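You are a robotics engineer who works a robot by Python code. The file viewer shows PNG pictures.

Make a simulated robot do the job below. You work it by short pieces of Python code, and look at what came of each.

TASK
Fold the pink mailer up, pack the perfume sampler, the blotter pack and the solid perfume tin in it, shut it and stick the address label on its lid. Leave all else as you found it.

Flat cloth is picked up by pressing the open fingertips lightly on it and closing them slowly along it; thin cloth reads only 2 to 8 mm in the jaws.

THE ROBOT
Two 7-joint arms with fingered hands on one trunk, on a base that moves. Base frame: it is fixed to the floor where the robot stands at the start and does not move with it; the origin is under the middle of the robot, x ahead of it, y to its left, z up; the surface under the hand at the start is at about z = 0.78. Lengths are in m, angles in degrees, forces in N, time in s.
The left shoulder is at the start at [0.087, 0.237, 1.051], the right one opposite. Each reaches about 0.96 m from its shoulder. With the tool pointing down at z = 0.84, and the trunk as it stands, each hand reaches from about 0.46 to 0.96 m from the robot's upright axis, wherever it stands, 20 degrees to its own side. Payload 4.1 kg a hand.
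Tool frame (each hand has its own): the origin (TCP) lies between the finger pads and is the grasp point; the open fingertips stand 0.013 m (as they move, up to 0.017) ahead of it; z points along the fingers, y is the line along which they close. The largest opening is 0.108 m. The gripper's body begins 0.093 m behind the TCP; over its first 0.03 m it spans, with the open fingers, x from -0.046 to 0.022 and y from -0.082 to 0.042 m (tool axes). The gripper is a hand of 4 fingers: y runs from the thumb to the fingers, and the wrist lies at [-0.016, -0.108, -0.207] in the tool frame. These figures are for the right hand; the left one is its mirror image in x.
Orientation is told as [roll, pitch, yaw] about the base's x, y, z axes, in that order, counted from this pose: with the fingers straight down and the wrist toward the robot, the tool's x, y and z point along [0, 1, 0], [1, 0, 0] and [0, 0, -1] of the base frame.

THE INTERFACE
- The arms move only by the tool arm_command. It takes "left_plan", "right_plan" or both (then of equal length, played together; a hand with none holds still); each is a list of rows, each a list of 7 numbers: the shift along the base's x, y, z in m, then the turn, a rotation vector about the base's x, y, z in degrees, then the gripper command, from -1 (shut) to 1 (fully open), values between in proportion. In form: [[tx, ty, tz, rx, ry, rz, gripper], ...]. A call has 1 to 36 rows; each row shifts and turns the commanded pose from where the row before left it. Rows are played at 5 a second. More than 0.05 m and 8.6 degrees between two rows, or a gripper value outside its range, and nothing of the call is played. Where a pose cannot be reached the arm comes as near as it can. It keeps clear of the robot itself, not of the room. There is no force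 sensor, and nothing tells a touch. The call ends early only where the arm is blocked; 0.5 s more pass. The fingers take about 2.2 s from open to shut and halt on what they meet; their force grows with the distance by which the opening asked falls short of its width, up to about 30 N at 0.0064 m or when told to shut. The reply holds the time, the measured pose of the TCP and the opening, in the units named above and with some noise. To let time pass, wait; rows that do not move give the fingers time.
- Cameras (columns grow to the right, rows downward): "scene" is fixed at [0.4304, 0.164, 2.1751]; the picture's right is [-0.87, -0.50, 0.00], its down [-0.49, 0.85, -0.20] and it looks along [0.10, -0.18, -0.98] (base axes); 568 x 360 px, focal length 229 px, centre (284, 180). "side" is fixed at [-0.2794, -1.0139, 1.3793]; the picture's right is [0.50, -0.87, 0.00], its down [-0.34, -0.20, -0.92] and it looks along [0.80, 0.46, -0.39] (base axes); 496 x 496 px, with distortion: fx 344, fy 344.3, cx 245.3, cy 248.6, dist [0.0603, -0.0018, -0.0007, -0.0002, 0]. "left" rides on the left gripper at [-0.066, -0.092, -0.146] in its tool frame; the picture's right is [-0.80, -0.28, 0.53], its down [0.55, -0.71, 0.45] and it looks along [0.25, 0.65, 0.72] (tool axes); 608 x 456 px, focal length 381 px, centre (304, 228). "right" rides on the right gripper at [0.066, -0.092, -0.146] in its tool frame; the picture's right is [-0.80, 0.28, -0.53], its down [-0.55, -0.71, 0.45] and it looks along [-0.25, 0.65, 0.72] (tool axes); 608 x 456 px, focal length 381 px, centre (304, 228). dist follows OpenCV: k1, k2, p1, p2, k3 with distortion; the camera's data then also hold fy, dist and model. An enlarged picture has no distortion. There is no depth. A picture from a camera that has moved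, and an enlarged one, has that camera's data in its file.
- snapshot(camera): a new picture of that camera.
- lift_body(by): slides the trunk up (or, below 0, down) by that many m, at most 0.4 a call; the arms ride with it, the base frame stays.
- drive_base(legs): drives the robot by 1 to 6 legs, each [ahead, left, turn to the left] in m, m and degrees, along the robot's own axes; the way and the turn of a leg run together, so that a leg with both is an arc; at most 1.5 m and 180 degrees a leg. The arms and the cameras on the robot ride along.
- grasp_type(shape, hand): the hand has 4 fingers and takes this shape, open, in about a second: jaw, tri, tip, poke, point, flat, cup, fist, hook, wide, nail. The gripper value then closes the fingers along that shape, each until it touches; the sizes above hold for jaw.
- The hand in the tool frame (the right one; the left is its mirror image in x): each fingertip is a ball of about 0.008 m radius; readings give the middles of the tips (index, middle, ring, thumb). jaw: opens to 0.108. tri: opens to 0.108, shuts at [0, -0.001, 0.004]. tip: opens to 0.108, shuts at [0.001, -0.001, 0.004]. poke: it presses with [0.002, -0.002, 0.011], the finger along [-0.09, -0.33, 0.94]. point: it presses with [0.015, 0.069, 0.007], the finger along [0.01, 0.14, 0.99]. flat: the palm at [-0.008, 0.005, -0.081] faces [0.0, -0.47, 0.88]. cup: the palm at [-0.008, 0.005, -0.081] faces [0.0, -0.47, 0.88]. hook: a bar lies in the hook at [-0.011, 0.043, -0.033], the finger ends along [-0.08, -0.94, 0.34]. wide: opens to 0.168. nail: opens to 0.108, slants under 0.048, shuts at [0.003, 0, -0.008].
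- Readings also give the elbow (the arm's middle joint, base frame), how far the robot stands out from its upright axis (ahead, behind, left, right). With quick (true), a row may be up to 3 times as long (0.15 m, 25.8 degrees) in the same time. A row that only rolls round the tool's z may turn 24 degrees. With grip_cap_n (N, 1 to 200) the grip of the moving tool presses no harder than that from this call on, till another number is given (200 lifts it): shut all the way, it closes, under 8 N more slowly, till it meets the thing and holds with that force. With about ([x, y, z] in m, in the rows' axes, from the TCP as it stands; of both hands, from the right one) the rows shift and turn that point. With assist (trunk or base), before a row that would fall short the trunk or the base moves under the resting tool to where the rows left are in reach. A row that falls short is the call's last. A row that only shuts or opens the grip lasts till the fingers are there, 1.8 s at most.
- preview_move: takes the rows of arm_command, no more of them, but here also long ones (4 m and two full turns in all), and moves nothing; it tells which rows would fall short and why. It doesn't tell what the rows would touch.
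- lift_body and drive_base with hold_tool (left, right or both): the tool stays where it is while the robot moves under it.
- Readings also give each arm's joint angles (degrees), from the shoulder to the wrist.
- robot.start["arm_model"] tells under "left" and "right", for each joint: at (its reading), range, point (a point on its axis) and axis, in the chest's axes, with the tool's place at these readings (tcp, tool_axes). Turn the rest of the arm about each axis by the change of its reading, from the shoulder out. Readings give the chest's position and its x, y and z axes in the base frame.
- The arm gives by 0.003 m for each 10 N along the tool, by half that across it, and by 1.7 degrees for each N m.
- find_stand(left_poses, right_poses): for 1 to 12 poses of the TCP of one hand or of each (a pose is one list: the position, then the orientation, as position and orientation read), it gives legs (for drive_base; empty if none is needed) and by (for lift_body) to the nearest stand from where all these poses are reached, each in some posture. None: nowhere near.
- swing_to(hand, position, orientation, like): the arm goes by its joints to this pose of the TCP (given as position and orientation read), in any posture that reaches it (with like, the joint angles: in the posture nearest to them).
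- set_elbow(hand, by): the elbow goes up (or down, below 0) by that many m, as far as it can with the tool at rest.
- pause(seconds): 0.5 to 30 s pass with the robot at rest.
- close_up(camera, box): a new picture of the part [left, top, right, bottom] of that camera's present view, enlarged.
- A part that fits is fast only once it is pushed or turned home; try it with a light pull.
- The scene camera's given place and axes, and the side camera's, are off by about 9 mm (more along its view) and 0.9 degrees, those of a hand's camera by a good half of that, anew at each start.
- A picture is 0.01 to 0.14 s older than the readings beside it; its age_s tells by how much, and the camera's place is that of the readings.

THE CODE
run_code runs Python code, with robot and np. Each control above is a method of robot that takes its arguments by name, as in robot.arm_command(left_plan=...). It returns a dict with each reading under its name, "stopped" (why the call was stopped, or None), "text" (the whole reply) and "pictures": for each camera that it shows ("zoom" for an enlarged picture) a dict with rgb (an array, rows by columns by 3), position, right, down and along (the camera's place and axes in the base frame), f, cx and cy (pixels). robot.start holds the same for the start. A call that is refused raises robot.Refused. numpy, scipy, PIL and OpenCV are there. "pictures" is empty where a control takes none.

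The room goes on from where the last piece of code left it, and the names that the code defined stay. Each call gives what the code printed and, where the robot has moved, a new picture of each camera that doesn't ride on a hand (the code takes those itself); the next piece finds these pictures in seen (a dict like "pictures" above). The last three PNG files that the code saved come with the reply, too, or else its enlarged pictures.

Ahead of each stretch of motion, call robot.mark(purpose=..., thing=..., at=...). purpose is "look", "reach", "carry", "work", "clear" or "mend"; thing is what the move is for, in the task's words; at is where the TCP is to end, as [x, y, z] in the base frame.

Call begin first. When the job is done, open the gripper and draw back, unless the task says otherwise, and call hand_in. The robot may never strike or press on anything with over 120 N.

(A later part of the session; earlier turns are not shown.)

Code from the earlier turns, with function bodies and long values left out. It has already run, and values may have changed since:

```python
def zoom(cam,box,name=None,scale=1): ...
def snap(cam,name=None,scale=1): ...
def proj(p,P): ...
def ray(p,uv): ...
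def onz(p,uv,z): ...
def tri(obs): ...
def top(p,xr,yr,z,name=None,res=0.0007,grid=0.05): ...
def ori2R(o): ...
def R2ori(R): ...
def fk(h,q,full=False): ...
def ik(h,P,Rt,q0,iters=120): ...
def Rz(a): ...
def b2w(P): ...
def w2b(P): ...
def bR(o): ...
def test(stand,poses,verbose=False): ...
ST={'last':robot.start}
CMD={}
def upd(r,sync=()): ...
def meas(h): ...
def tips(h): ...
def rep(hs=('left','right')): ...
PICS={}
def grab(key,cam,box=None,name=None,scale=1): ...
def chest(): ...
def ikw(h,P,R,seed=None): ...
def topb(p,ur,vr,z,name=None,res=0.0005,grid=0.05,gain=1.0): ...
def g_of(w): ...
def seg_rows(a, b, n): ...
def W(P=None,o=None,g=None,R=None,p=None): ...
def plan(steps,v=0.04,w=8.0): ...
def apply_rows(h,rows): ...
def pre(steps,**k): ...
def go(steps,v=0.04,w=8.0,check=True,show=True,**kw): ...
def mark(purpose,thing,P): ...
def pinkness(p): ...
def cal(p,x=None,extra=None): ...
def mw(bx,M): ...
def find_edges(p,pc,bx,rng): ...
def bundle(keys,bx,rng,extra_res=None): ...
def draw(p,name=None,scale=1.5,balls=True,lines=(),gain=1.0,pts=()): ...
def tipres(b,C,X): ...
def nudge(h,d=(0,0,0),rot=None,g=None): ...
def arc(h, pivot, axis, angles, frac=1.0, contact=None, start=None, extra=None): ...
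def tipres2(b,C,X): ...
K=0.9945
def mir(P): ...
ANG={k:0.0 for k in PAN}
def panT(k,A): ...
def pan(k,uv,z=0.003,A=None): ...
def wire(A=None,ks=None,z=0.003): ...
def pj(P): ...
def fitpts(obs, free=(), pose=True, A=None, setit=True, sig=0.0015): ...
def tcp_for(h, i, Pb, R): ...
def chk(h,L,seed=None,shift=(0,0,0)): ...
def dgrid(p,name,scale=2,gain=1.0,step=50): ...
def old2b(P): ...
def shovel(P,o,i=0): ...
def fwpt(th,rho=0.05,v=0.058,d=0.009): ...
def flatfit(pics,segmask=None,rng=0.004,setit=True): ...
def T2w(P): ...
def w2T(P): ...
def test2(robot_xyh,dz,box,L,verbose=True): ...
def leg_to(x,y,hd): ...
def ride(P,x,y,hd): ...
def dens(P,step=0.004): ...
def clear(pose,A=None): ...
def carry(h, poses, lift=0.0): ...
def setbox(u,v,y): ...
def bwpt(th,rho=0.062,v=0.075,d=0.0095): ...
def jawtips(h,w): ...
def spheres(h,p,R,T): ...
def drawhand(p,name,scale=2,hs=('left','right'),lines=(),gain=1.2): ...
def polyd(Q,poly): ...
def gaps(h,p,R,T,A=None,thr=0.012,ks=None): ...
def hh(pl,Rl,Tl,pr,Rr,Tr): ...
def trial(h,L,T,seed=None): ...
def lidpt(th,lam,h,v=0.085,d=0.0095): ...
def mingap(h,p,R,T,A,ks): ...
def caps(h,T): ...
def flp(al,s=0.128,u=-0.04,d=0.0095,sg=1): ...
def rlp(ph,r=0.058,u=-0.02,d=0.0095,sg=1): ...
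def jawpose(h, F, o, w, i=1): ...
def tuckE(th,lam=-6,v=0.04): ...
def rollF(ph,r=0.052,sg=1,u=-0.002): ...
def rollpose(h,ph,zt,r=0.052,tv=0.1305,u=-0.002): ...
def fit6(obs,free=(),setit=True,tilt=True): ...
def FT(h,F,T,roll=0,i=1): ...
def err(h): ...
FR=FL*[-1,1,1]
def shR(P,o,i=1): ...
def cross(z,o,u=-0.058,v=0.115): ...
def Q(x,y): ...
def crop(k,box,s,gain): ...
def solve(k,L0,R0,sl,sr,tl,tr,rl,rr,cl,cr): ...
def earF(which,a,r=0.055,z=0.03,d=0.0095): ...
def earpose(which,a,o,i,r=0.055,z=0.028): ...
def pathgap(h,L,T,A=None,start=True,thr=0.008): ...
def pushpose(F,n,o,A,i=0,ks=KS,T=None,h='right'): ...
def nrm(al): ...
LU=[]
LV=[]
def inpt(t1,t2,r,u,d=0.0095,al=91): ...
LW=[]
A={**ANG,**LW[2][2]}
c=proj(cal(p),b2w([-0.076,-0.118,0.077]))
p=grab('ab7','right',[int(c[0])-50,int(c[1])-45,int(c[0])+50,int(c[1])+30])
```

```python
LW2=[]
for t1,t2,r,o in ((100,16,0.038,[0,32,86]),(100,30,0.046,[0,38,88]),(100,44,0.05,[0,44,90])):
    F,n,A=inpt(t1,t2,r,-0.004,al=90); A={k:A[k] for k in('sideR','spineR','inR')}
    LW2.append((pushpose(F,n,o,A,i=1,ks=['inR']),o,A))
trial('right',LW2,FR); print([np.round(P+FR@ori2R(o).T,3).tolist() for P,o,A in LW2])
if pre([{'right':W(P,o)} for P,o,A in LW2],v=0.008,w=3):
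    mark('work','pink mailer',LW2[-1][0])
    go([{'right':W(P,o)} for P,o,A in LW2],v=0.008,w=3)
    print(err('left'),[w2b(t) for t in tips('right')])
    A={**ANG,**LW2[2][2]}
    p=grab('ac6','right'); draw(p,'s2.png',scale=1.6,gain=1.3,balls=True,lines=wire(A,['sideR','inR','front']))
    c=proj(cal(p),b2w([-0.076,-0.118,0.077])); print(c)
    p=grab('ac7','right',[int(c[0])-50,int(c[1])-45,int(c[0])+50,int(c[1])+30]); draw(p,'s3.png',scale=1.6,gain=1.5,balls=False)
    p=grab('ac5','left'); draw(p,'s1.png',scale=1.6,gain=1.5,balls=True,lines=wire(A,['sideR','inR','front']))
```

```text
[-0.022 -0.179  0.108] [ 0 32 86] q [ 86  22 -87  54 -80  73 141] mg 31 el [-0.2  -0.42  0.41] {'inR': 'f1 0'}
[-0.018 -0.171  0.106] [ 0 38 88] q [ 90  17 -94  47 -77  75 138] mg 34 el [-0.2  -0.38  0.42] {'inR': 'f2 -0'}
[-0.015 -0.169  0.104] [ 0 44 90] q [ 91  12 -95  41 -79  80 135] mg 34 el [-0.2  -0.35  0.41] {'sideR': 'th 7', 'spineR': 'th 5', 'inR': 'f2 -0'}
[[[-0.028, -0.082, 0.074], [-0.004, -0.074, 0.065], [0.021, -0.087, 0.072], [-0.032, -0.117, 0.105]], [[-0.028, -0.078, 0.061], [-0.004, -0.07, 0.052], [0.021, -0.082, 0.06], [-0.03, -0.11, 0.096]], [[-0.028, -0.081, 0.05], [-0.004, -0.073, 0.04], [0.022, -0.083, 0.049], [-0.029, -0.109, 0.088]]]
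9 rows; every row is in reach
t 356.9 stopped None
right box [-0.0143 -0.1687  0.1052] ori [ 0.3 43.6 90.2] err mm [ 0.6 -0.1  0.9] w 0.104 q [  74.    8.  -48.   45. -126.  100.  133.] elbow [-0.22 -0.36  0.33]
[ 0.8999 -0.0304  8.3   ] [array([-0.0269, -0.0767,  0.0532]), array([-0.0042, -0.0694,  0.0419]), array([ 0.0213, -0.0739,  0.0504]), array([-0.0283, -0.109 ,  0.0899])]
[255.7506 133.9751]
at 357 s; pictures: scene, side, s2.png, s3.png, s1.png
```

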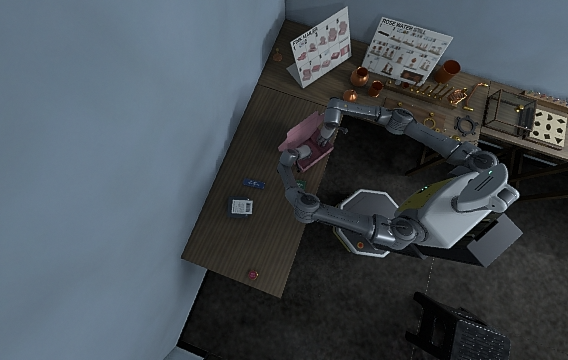

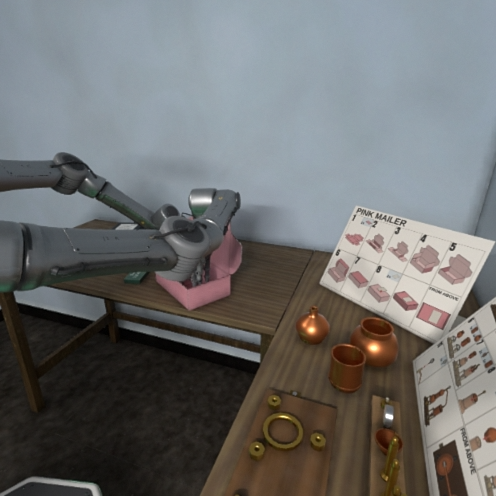

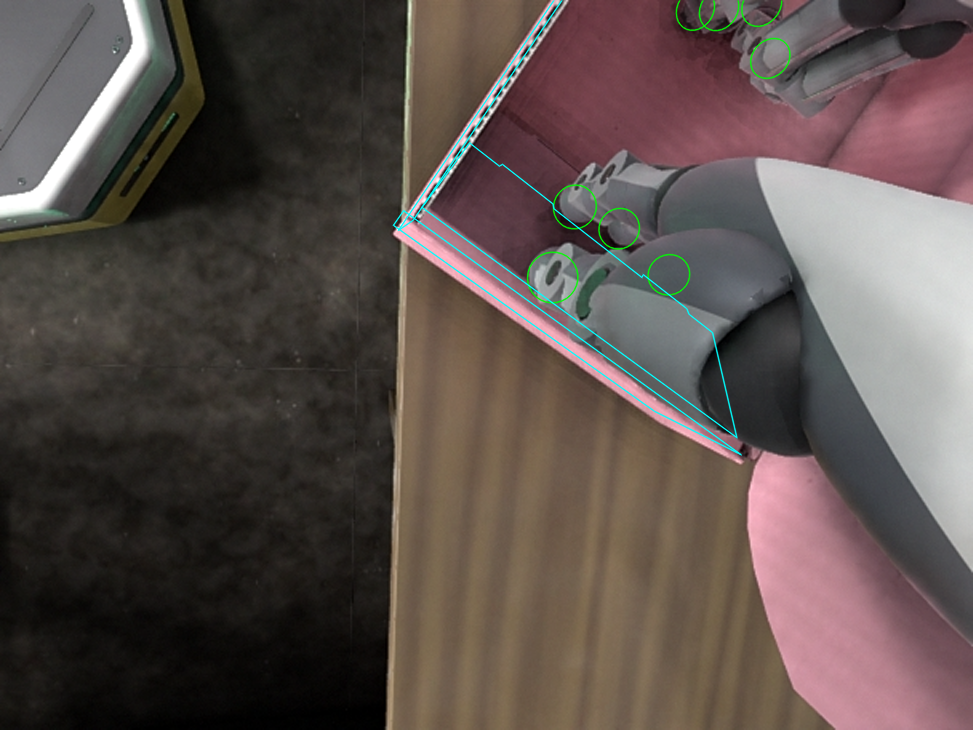

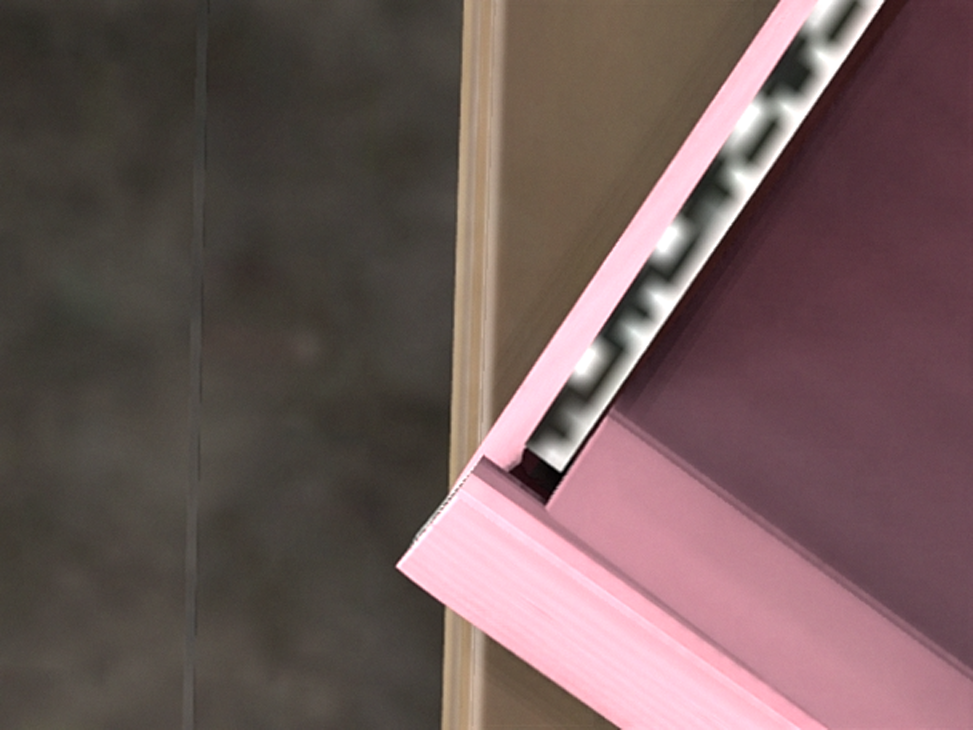

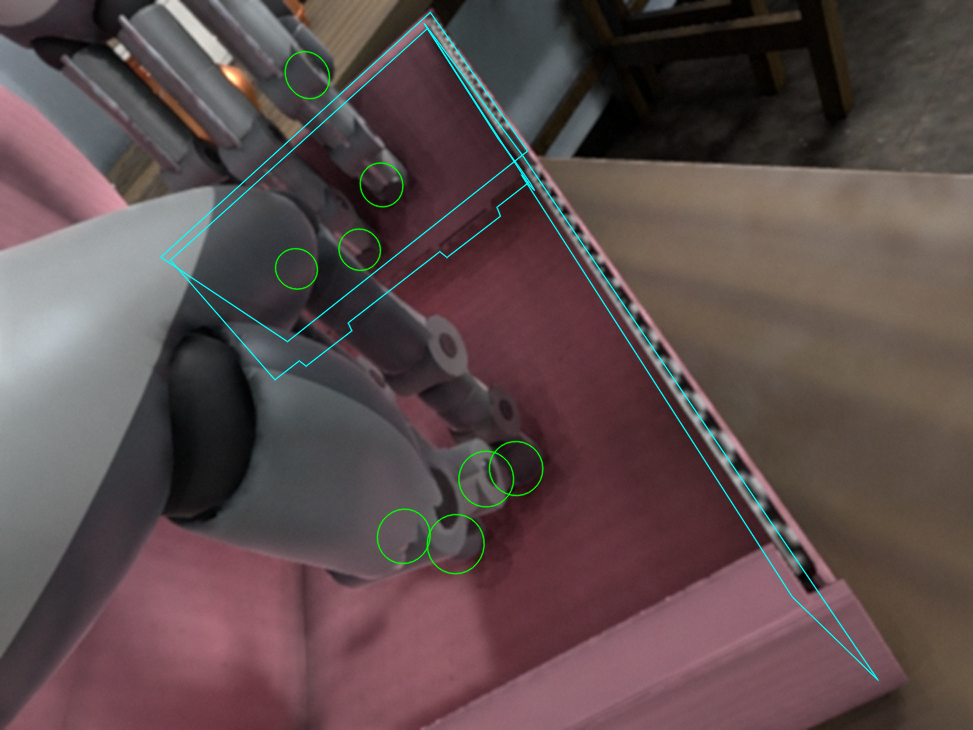

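```python
LX=[]
for F,o,A in (([-0.028,-0.090,0.047],[0,48,90],{'sideR':90,'spineR':95,'inR':62}),([-0.028,-0.099,0.046],[0,52,90],{'sideR':90,'spineR':80,'inR':90}),([-0.028,-0.107,0.046],[0,55,90],{'sideR':90,'spineR':70,'inR':110})):
    LX.append((shR(F,o,0),o,A))
trial('right',LX,FR); print([np.round(P+FR@ori2R(o).T,3).tolist() for P,o,A in LX])
print([hh(*meas('left'),jawtips('left',0),b2w(P),bR(o),FR) for P,o,A in LX])
pre([{'right':W(P,o)} for P,o,A in LX],v=0.008,w=3)
```

```text
[-0.015 -0.174  0.107] [ 0 48 90] q [ 90  10 -94  39 -82  83 135] mg 31 el [-0.21 -0.34  0.41] {'feR': 'th 10', 'sideR': 'th 3', 'spineR': 'th 3', 'inR': 'f2 -2'}
[-0.015 -0.178  0.112] [ 0 52 90] q [ 91   8 -97  36 -82  85 135] mg 29 el [-0.21 -0.32  0.41] {'feR': 'th 10', 'beR': 'f2 11', 'sideR': 'th 3', 'spineR': 'th 3', 'inR': 'f2 -4'}
[-0.015 -0.183  0.116] [ 0 55 90] q [ 92   7 -98  35 -83  87 134] mg 27 el [-0.21 -0.31  0.41] {'feR': 'f0 4', 'beR': 'f2 3', 'sideR': 'f2 1', 'spineR': 'f2 -0', 'inR': 'f2 -6'}
[[[-0.028, -0.09, 0.047], [-0.004, -0.083, 0.036], [0.021, -0.092, 0.046], [-0.029, -0.115, 0.086]], [[-0.028, -0.099, 0.046], [-0.004, -0.093, 0.035], [0.021, -0.101, 0.045], [-0.029, -0.121, 0.087]], [[-0.028, -0.107, 0.046], [-0.004, -0.101, 0.034], [0.021, -0.109, 0.045], [-0.029, -0.127, 0.088]]]
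['f1-f1 74', 'f1-f1 84', 'f1-f1 92']
6 rows; every row is in reach
at 357 s; pictures: scene, side
```

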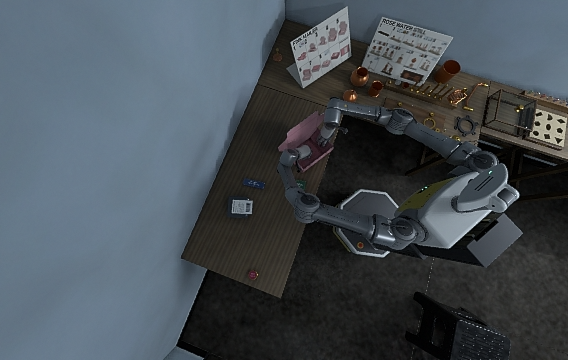

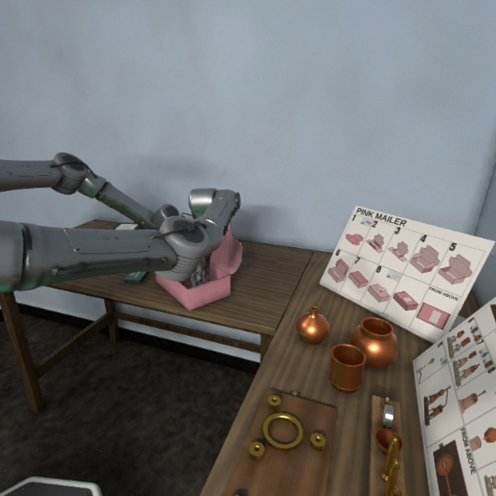

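```python
mark('work','pink mailer',LX[-1][0])
go([{'right':W(P,o)} for P,o,A in LX],v=0.005,w=2.5)
print(err('left'),[w2b(t) for t in tips('right')])
p=grab('ad5','left'); c=proj(cal(p),b2w([-0.045,-0.112,0.02])); print(c)
p=grab('ad6','left',[int(c[0])-60,max(int(c[1])-55,0),int(c[0])+60,max(int(c[1])-55,0)+90]); draw(p,'s1.png',scale=1.6,gain=2.2,balls=False)
p=grab('ad7','right'); draw(p,'s2.png',scale=1.6,gain=1.3,balls=True)
c=proj(cal(p),b2w([-0.076,-0.118,0.077]))
p=grab('ad8','right',[int(c[0])-40,int(c[1])-45,int(c[0])+60,int(c[1])+30]); draw(p,'s3.png',scale=1.6,gain=1.5,balls=False)
```

```text
t 358.6 stopped None
right box [-0.0167 -0.1813  0.1148] ori [ 0.1 54.5 90.4] err mm [-1.4  1.4 -1. ] w 0.104 q [  79.    6.  -56.   40. -126.  103.  133.] elbow [-0.21 -0.34  0.35]
[0.9925 0.0074 8.3   ] [array([-0.0303, -0.0988,  0.046 ]), array([-0.005 , -0.0961,  0.0331]), array([ 0.0185, -0.0984,  0.0432]), array([-0.031 , -0.1257,  0.0885])]
[281.9677 108.7482]
at 359 s; pictures: scene, side, s1.png, s2.png, s3.png
```

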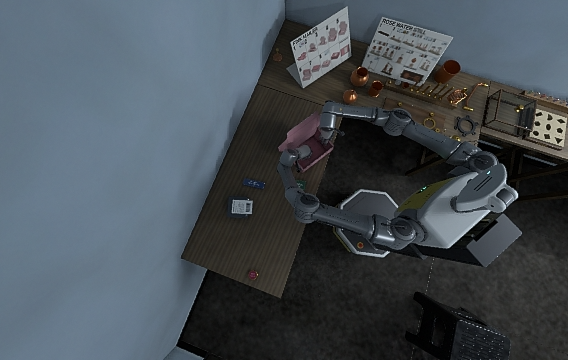

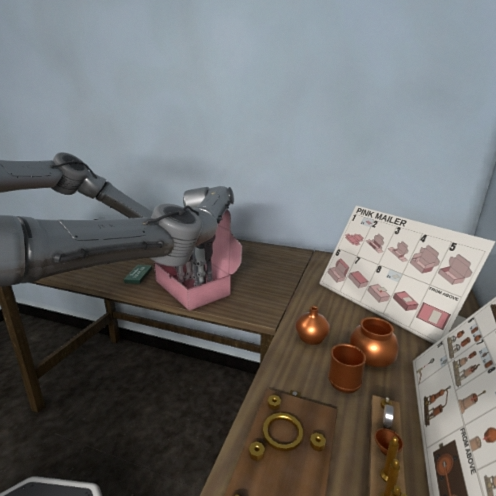

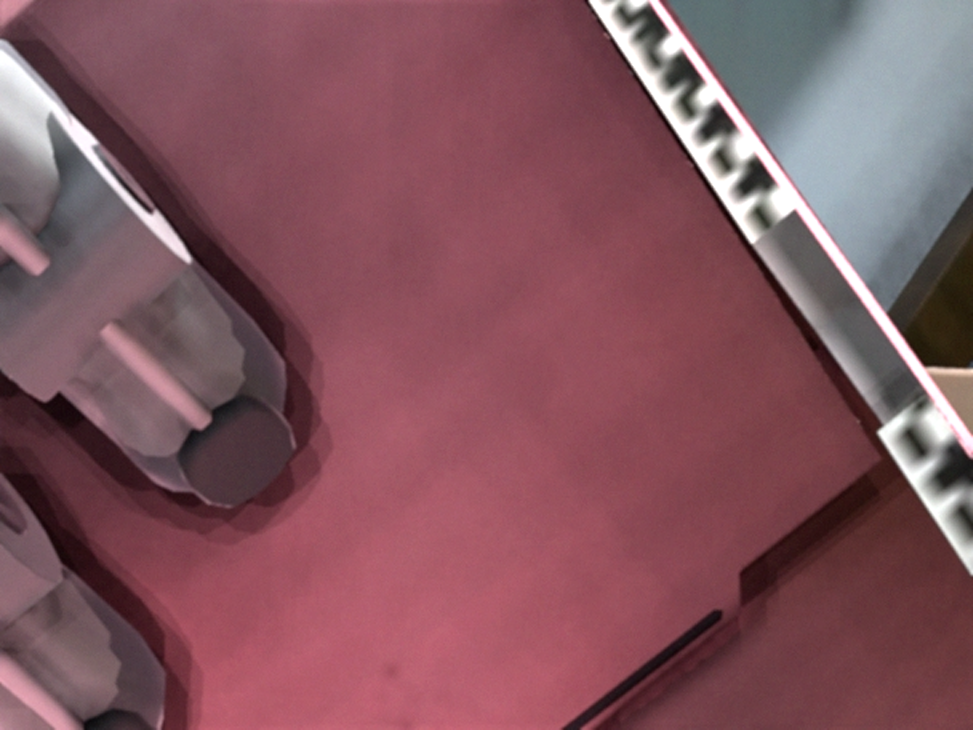

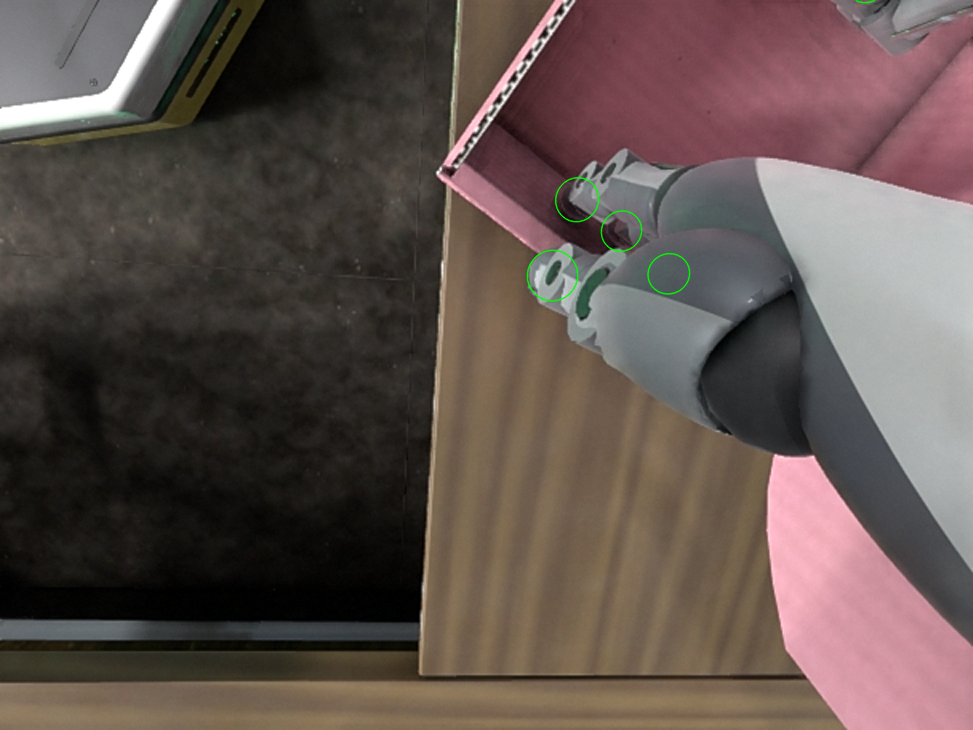

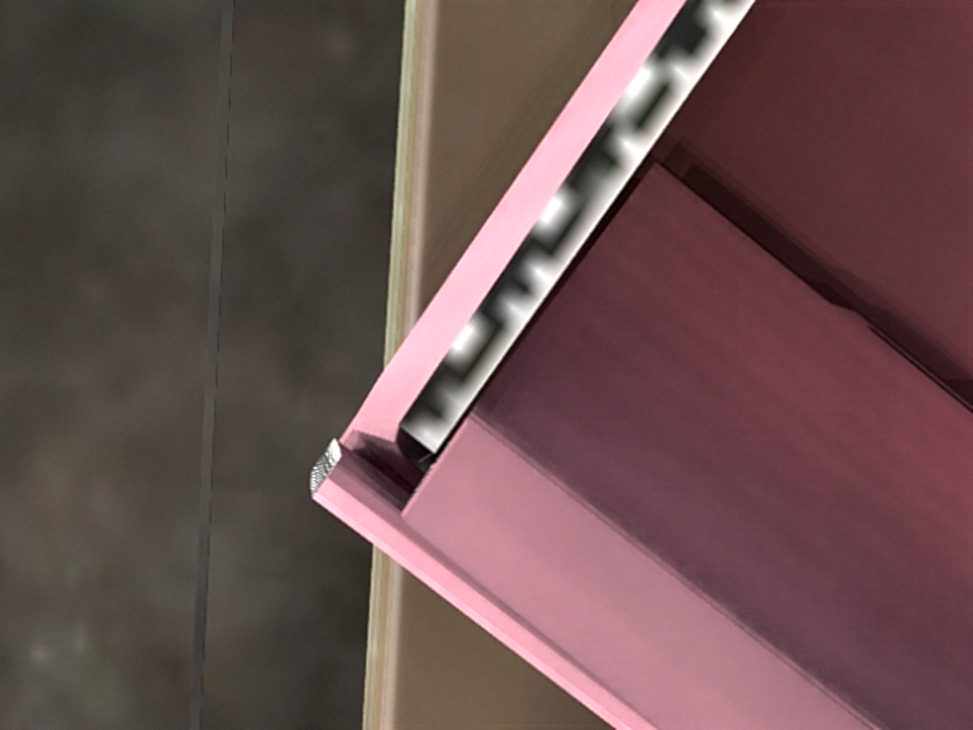

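```python
o=[0,58,90]; P=shR([-0.028,-0.115,0.0505],o,0)
mark('work','pink mailer',P)
go([{'right':W(P,o),'n':4}])
print(err('left'),[w2b(t) for t in tips('right')])
p=grab('ae6','left',[225,85,345,175]); draw(p,'s1.png',scale=1.6,gain=2.2,balls=False)
p=grab('ae7','right'); c=proj(cal(p),b2w([-0.076,-0.118,0.077]))
p=grab('ae8','right',[int(c[0])-30,int(c[1])-45,int(c[0])+70,int(c[1])+30]); draw(p,'s3.png',scale=1.6,gain=1.5,balls=False)
p=grab('ae9','side',[172,268,212,312]); draw(p,'s2.png',scale=1.8,gain=1.3,balls=False)
```

```text
t 359.9 stopped None
right box [-0.0161 -0.1823  0.1248] ori [ 0.2 56.8 90.7] err mm [-0.8  4.7  0.6] w 0.0 q [  80.    5.  -56.   39. -127.  105.  133.] elbow [-0.21 -0.33  0.35]
[ 1.8263 -2.5684  9.    ] [array([-0.0302, -0.1038,  0.0528]), array([-0.006 , -0.099 ,  0.0413]), array([ 0.019 , -0.1029,  0.0512]), array([-0.0306, -0.1278,  0.0963])]
at 360 s; pictures: scene, side, s1.png, s3.png, s2.png
```

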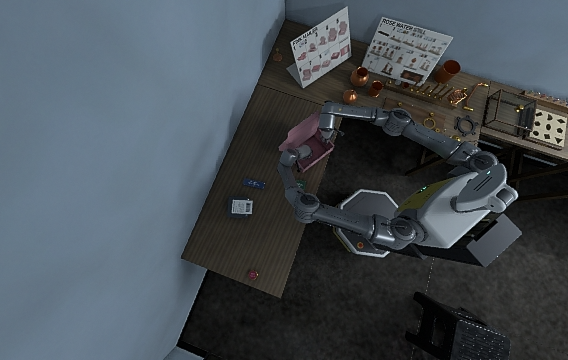

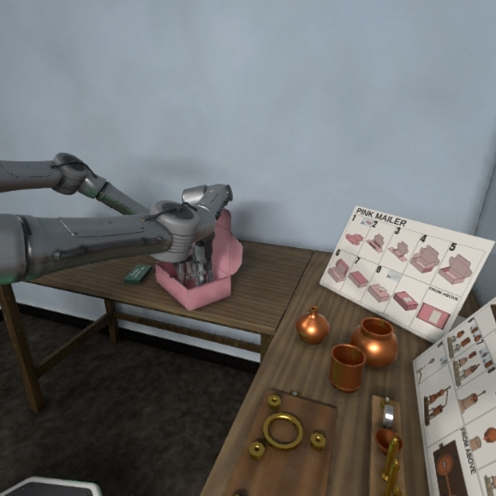

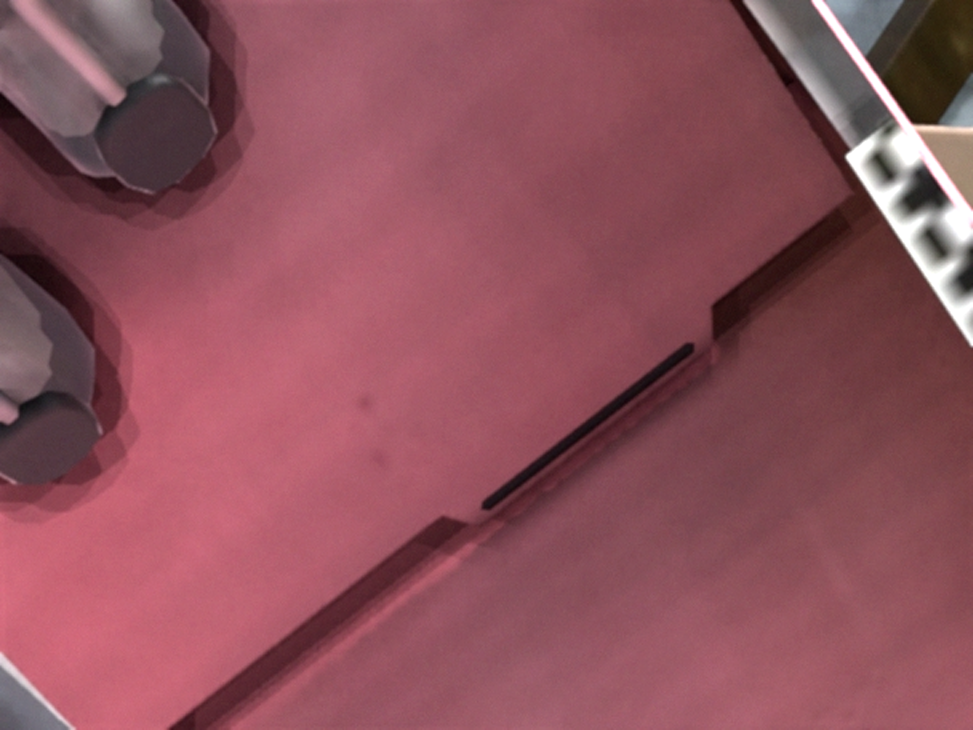

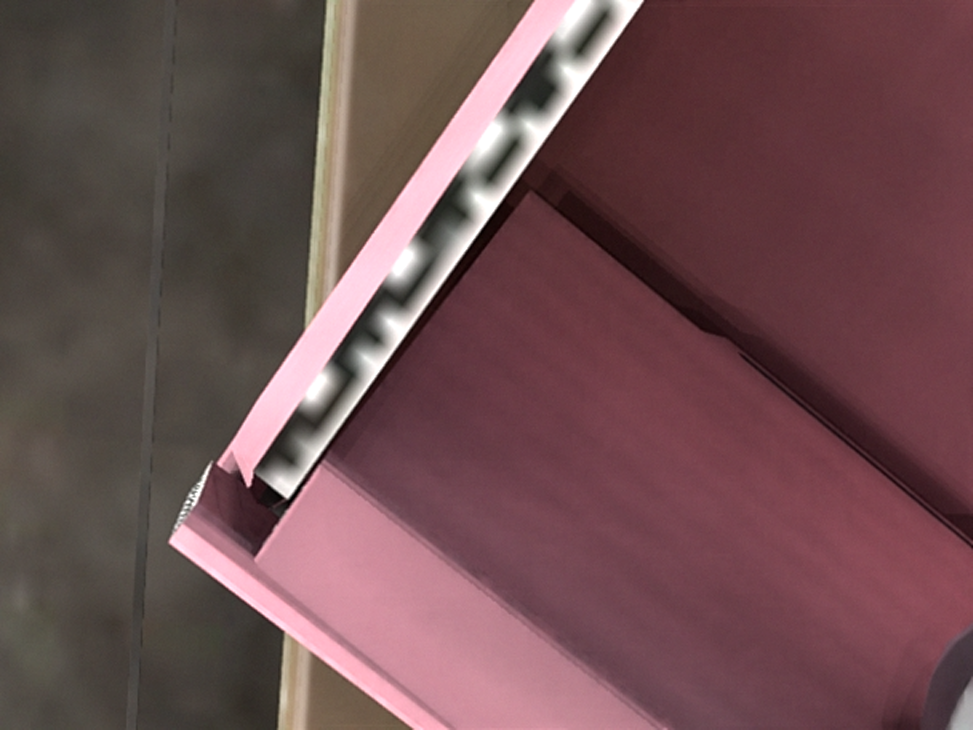

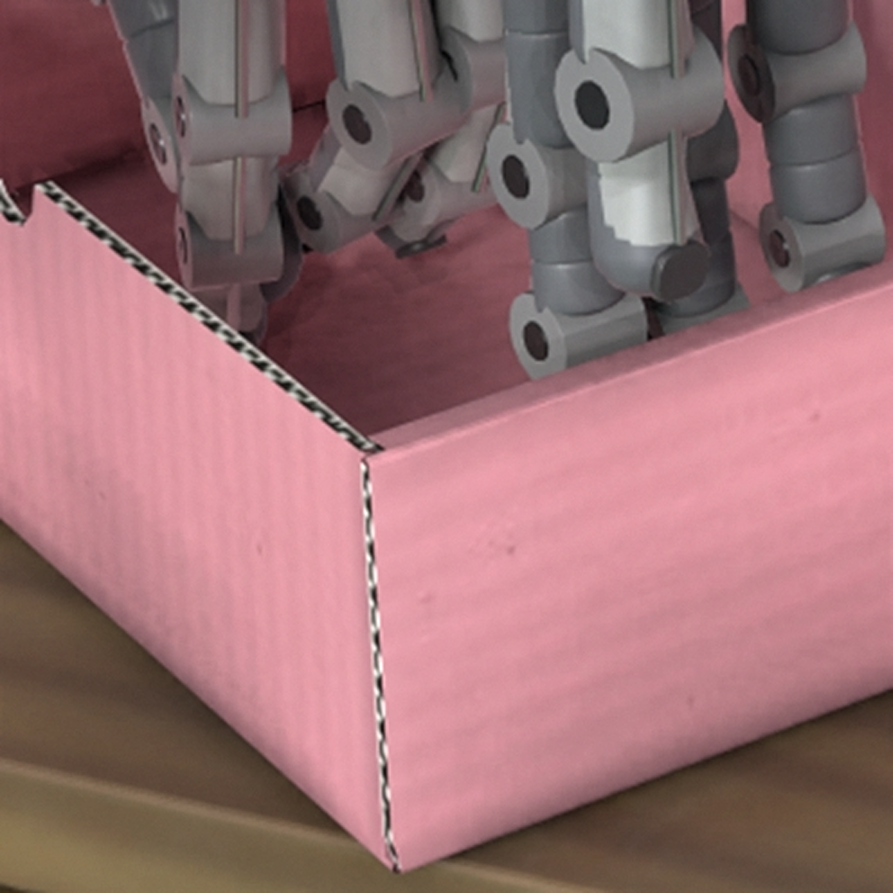

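```python
RL=[(shR([-0.028,-0.085,0.052],[0,50,90],0),[0,50,90]),(shR([-0.028,-0.068,0.085],[0,36,90],0),[0,36,90]),(shR([-0.028,-0.062,0.14],[0,18,90],0),[0,18,90]),([-0.012,-0.15,0.175],[0,-5,90])]
mark('reach','pink mailer',RL[-1][0])
go([{'right':W(P,o)} for P,o in RL],v=0.028,w=7)
r=upd(robot.grasp_type(shape='jaw',hand='right')); CMD['right']['g']=1.0
A={**ANG,'sideR':50,'spineR':50,'inR':38}
p=grab('af1','side',[165,245,255,335]); draw(p,'s1.png',scale=2,gain=1.2,balls=True,lines=wire(A,['sideR','inR','front']))
p=grab('af2','right'); draw(p,'s2.png',scale=1.6,gain=1.3,balls=True,lines=wire(A,['sideR','inR','front']))
p=grab('af3','left'); draw(p,'s3.png',scale=1.6,gain=1.5,balls=False,lines=wire(A,['sideR','inR','front']))
print(err('left'))
```

```text
t 362.9 stopped None
right box [-0.0109 -0.1515  0.1774] ori [-0.1 -5.4 90. ] err mm [ 1.1 -1.5  2.4] w 0.0 q [  59.   20.  -28.   65. -100.   83.  127.] elbow [-0.24 -0.47  0.26]
[ 1.7714 -2.6988  9.    ]
at 364 s; pictures: scene, side, s1.png, s2.png, s3.png
```

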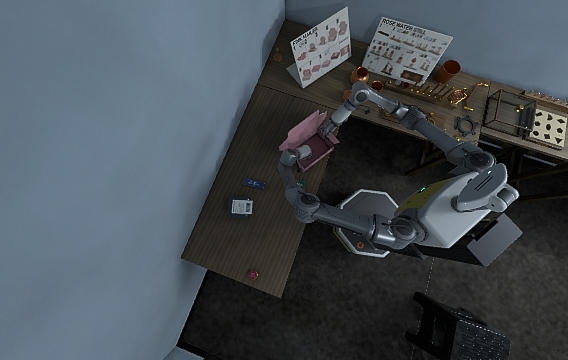

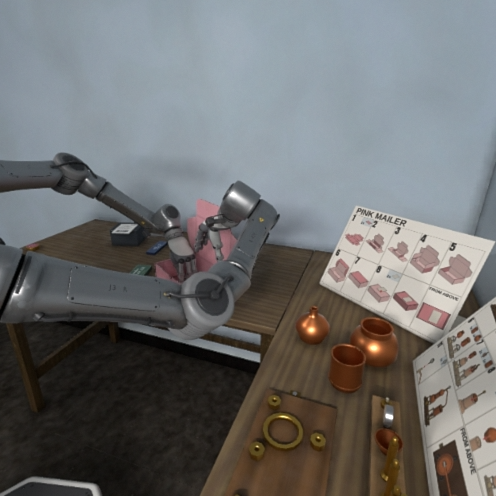

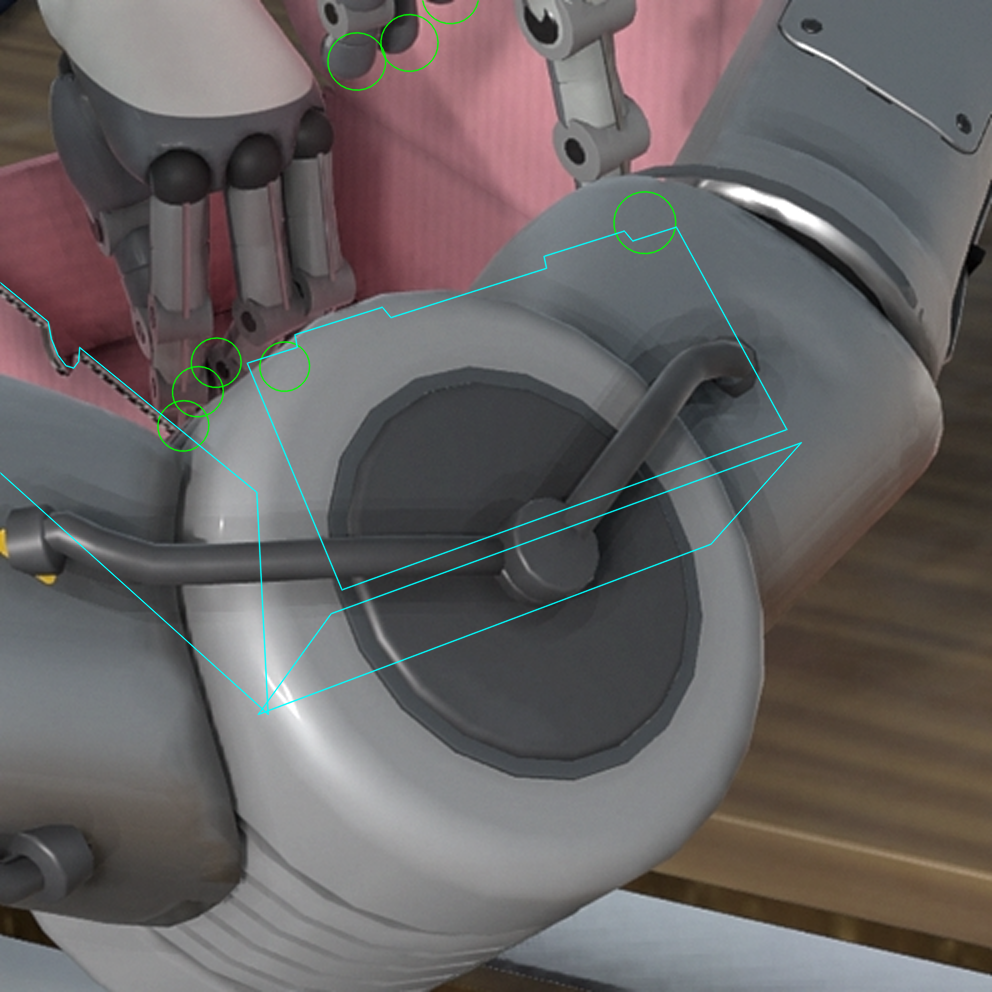

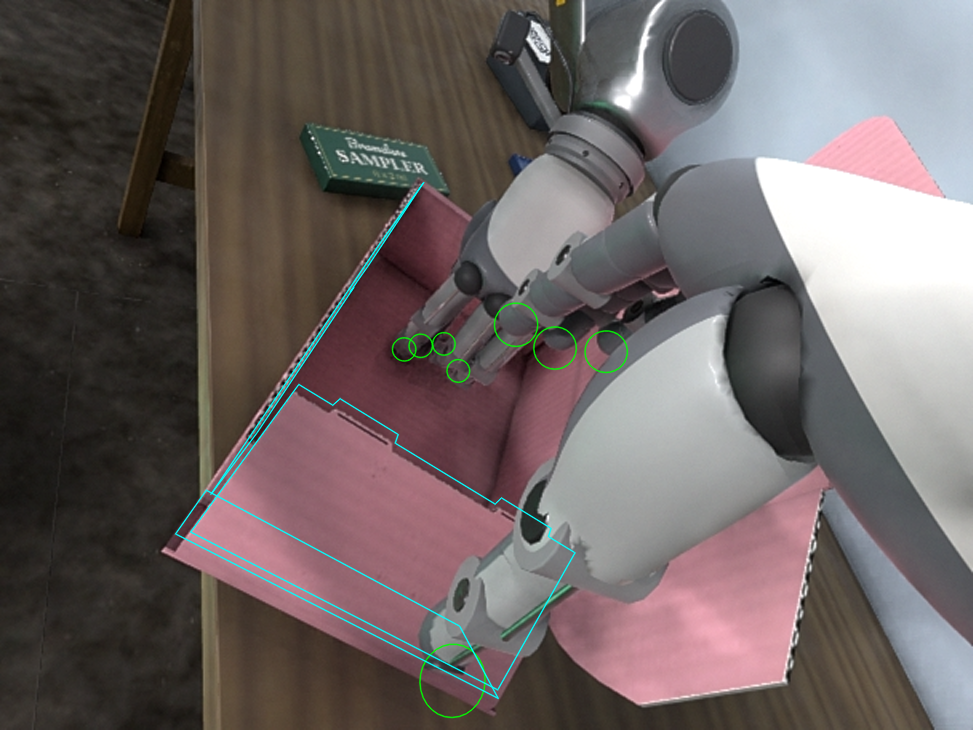

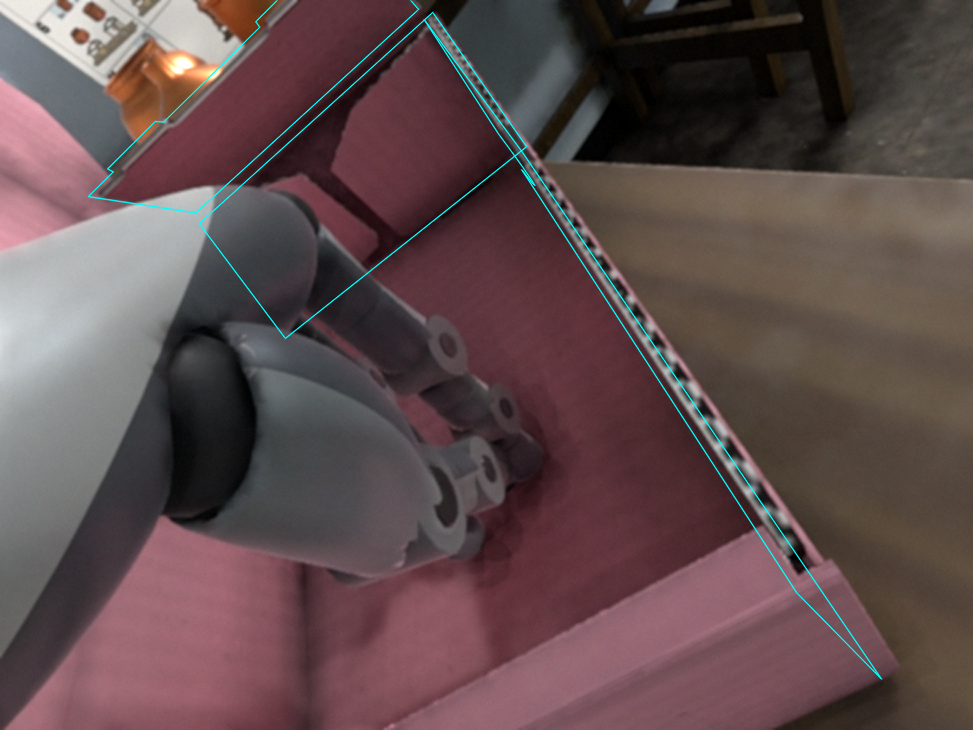

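```python
ANG.update(sideR=48,spineR=50,inR=38)
rep()
p=grab('a1','side',[130,190,290,350]); draw(p,'a.png',1.5,lines=wire(),gain=1.2)
p=grab('a2','left'); draw(p,'b.png',1.6,lines=wire(),gain=1.2)
p=grab('a3','right'); draw(p,'c.png',1.6,lines=wire(),gain=1.2)
print({k:PICS[k]['rgb'].shape for k in ['a1','a2','a3']})
```

```text
t 363.8 stopped None
left box [-0.0104  0.0409  0.017 ] ori [  0.1  -3.9 -90.3] err mm [ 1.8 -2.7  9. ] w 0.0001 q [  72.   54. -108.   66.  -19.   48.   74.] elbow [-0.27  0.28  0.38]
right box [-0.011  -0.1517  0.1771] ori [-0.1 -5.1 90.1] err mm [ 1.  -1.7  2.1] w 0.1049 q [  59.   20.  -29.   65. -100.   83.  127.] elbow [-0.24 -0.48  0.26]
{'a1': (496, 496, 3), 'a2': (456, 608, 3), 'a3': (456, 608, 3)}
at 364 s; pictures: a.png, b.png, c.png
```

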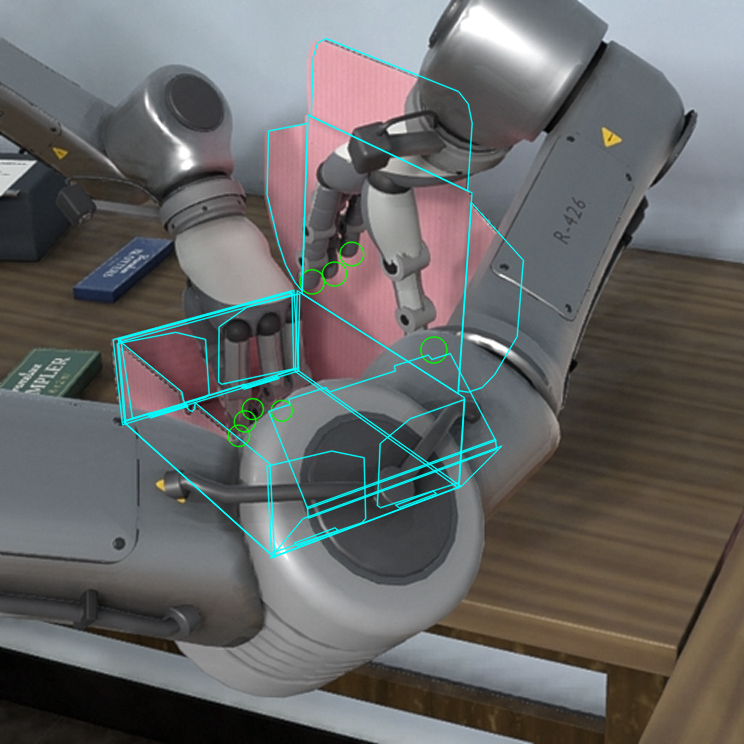

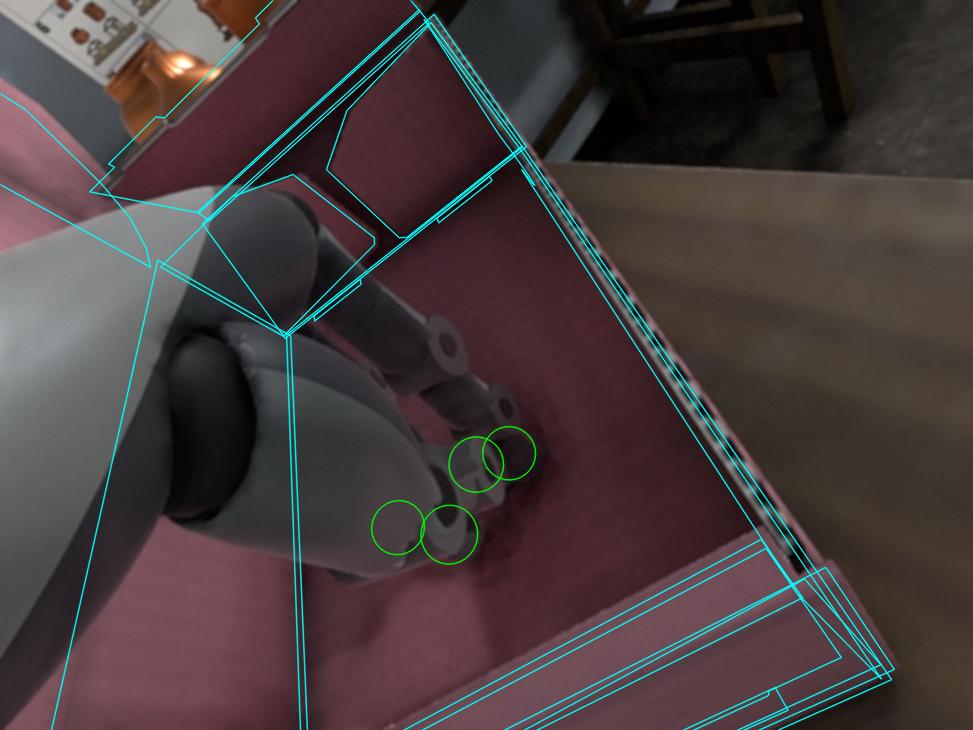

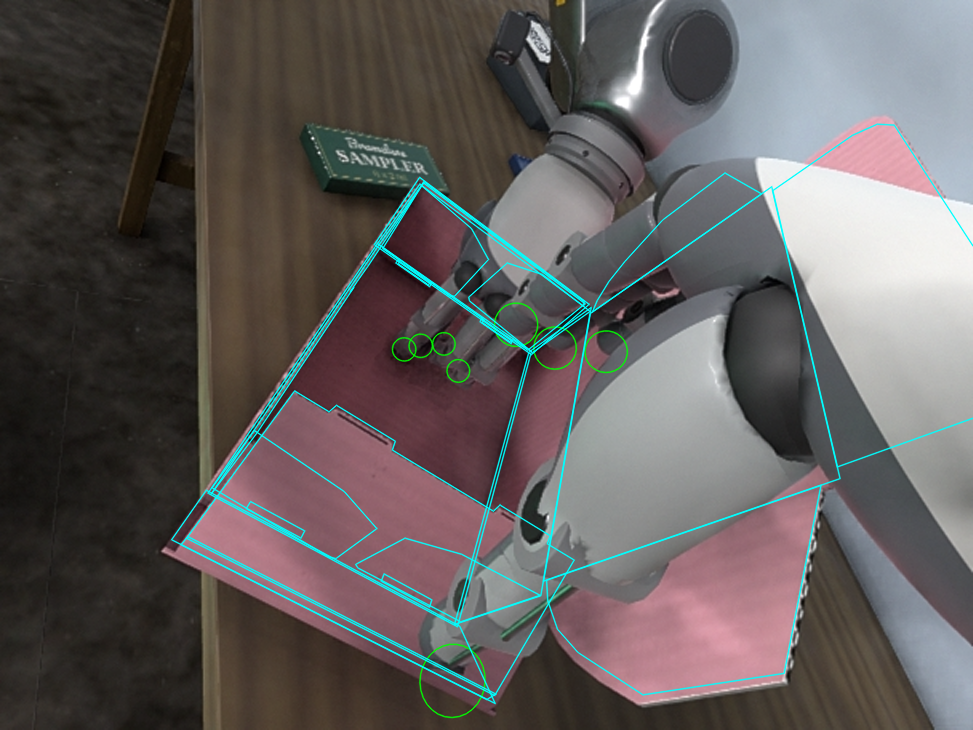

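```python
draw(PICS['a3'],'a.png',2,balls=False,gain=1.5)
draw(PICS['a2'],'b.png',2,balls=False,gain=2.0)
```

```text
at 364 s; pictures: a.png, b.png
```

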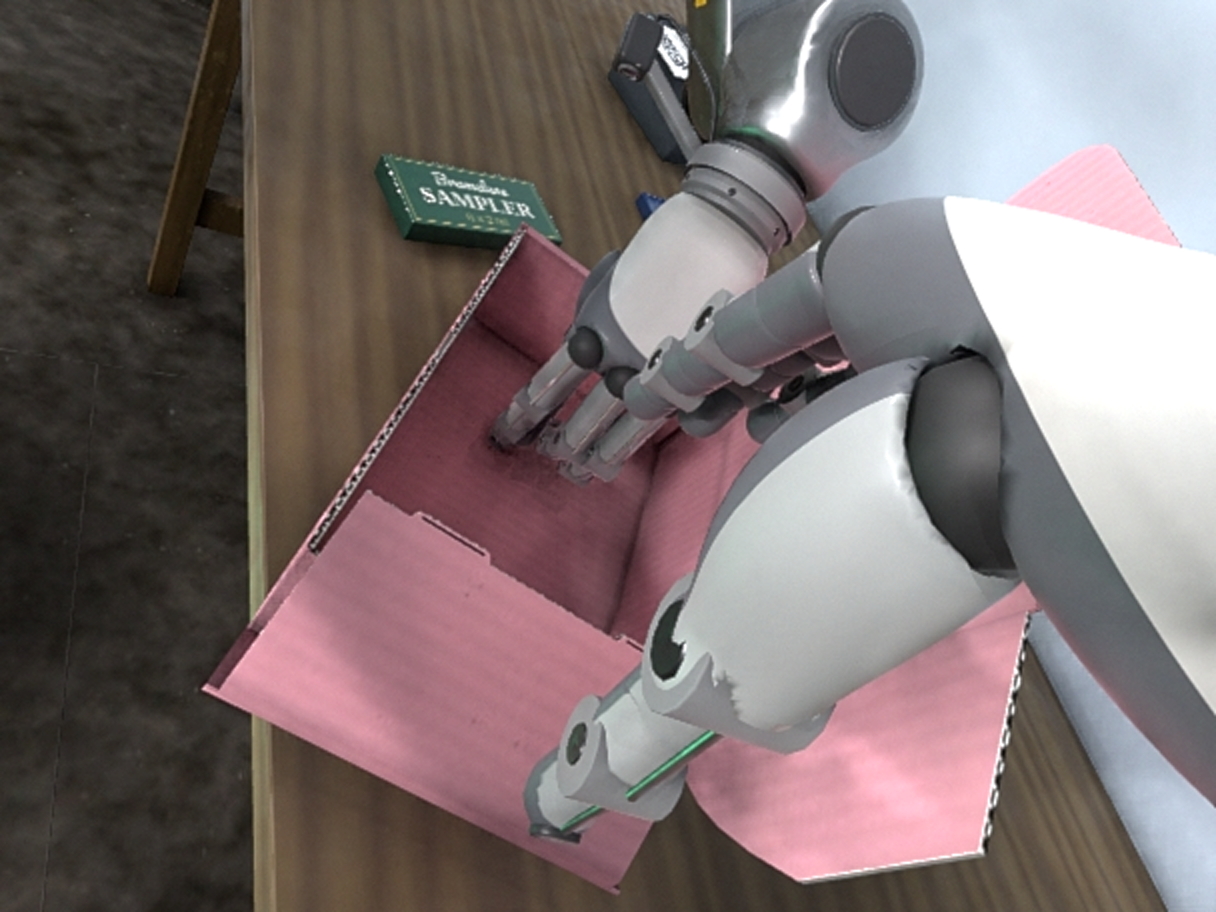

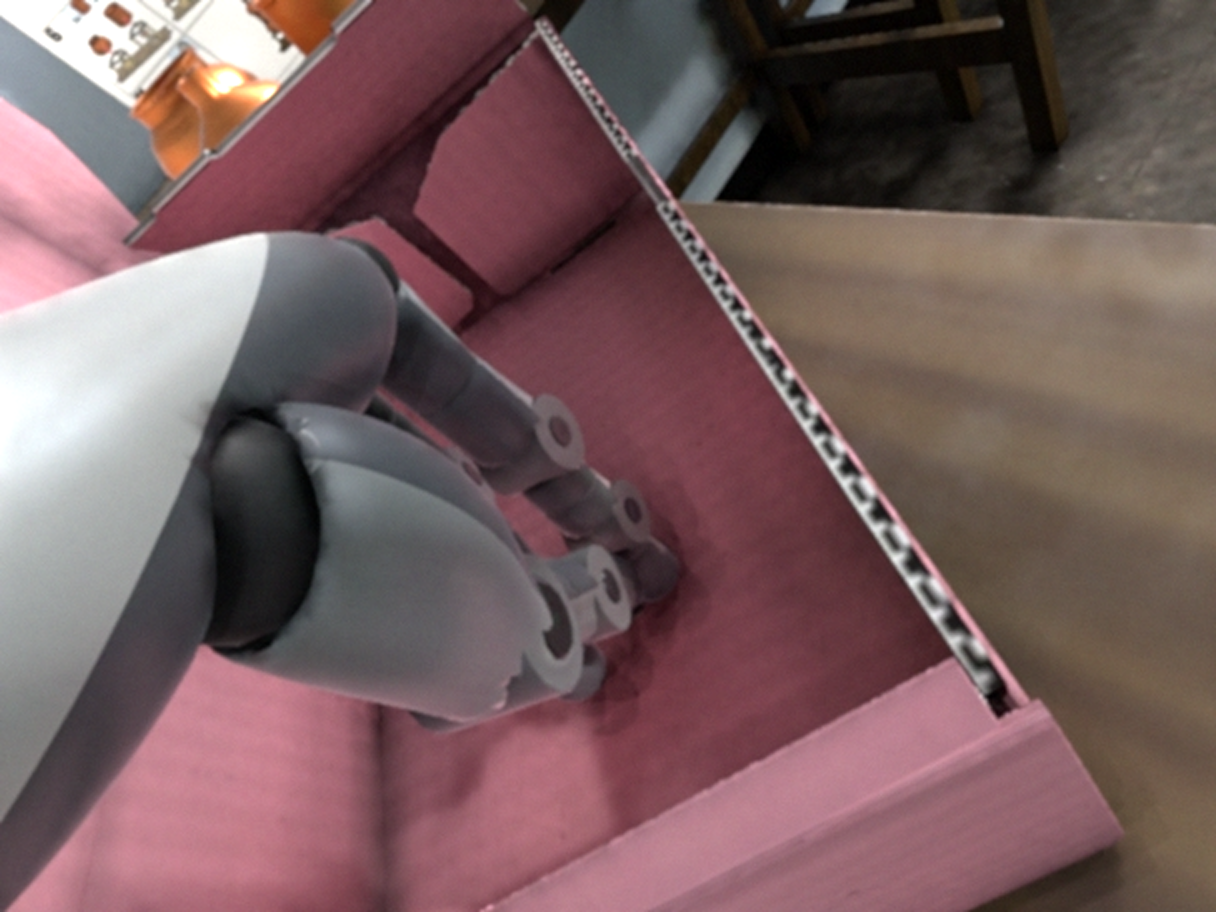

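```python
obs=[('a3','sideR',(-0.0785,-0.1935),0,(203,688),2),
('a3','sideR',(0.0785,-0.1935),0,(619,892),2),
('a3','inR',(-0.0716,-0.2703),0,(368,491),2),
('a3','inR',(-0.055,-0.274),0,(419,513),2),
('a3','inR',(-0.027,-0.274),0,(489,553),2),
('a3','front',(-0.1488,-0.119),0.003,(316,551),2),
('a3','front',(-0.1488,0.119),0,(522,226),2),
('a3','dustR',(0.216,-0.1732),0.003,(802,878),2),
('a3','dustR',(0.2705,-0.1732),0.003,(982,850),2),
('a2','inR',(0.0716,-0.2703),0.003,(126,243),2),
('a2','front',(-0.1488,-0.119),0,(546,18),2),
('a2','sideL',(-0.0785,0.1935),0,(1041,700),2),
('a2','sideL',(-0.0785,0.12),0,(1124,834),2),
]
x=fit6(obs,('sideR','spineR','inR','front','back'),setit=False,tilt=False)
```

```text
shift mm [-0.6 -2.9 -0. ] yaw 0.16 roll 0.00 pitch -0.00 {'sideR': 49.2, 'spineR': 39.5, 'inR': 51.8, 'front': 90.8, 'back': 85.1} rms 0.9 max 2.7 at 10
at 364 s; pictures: none, as the robot has not moved
```

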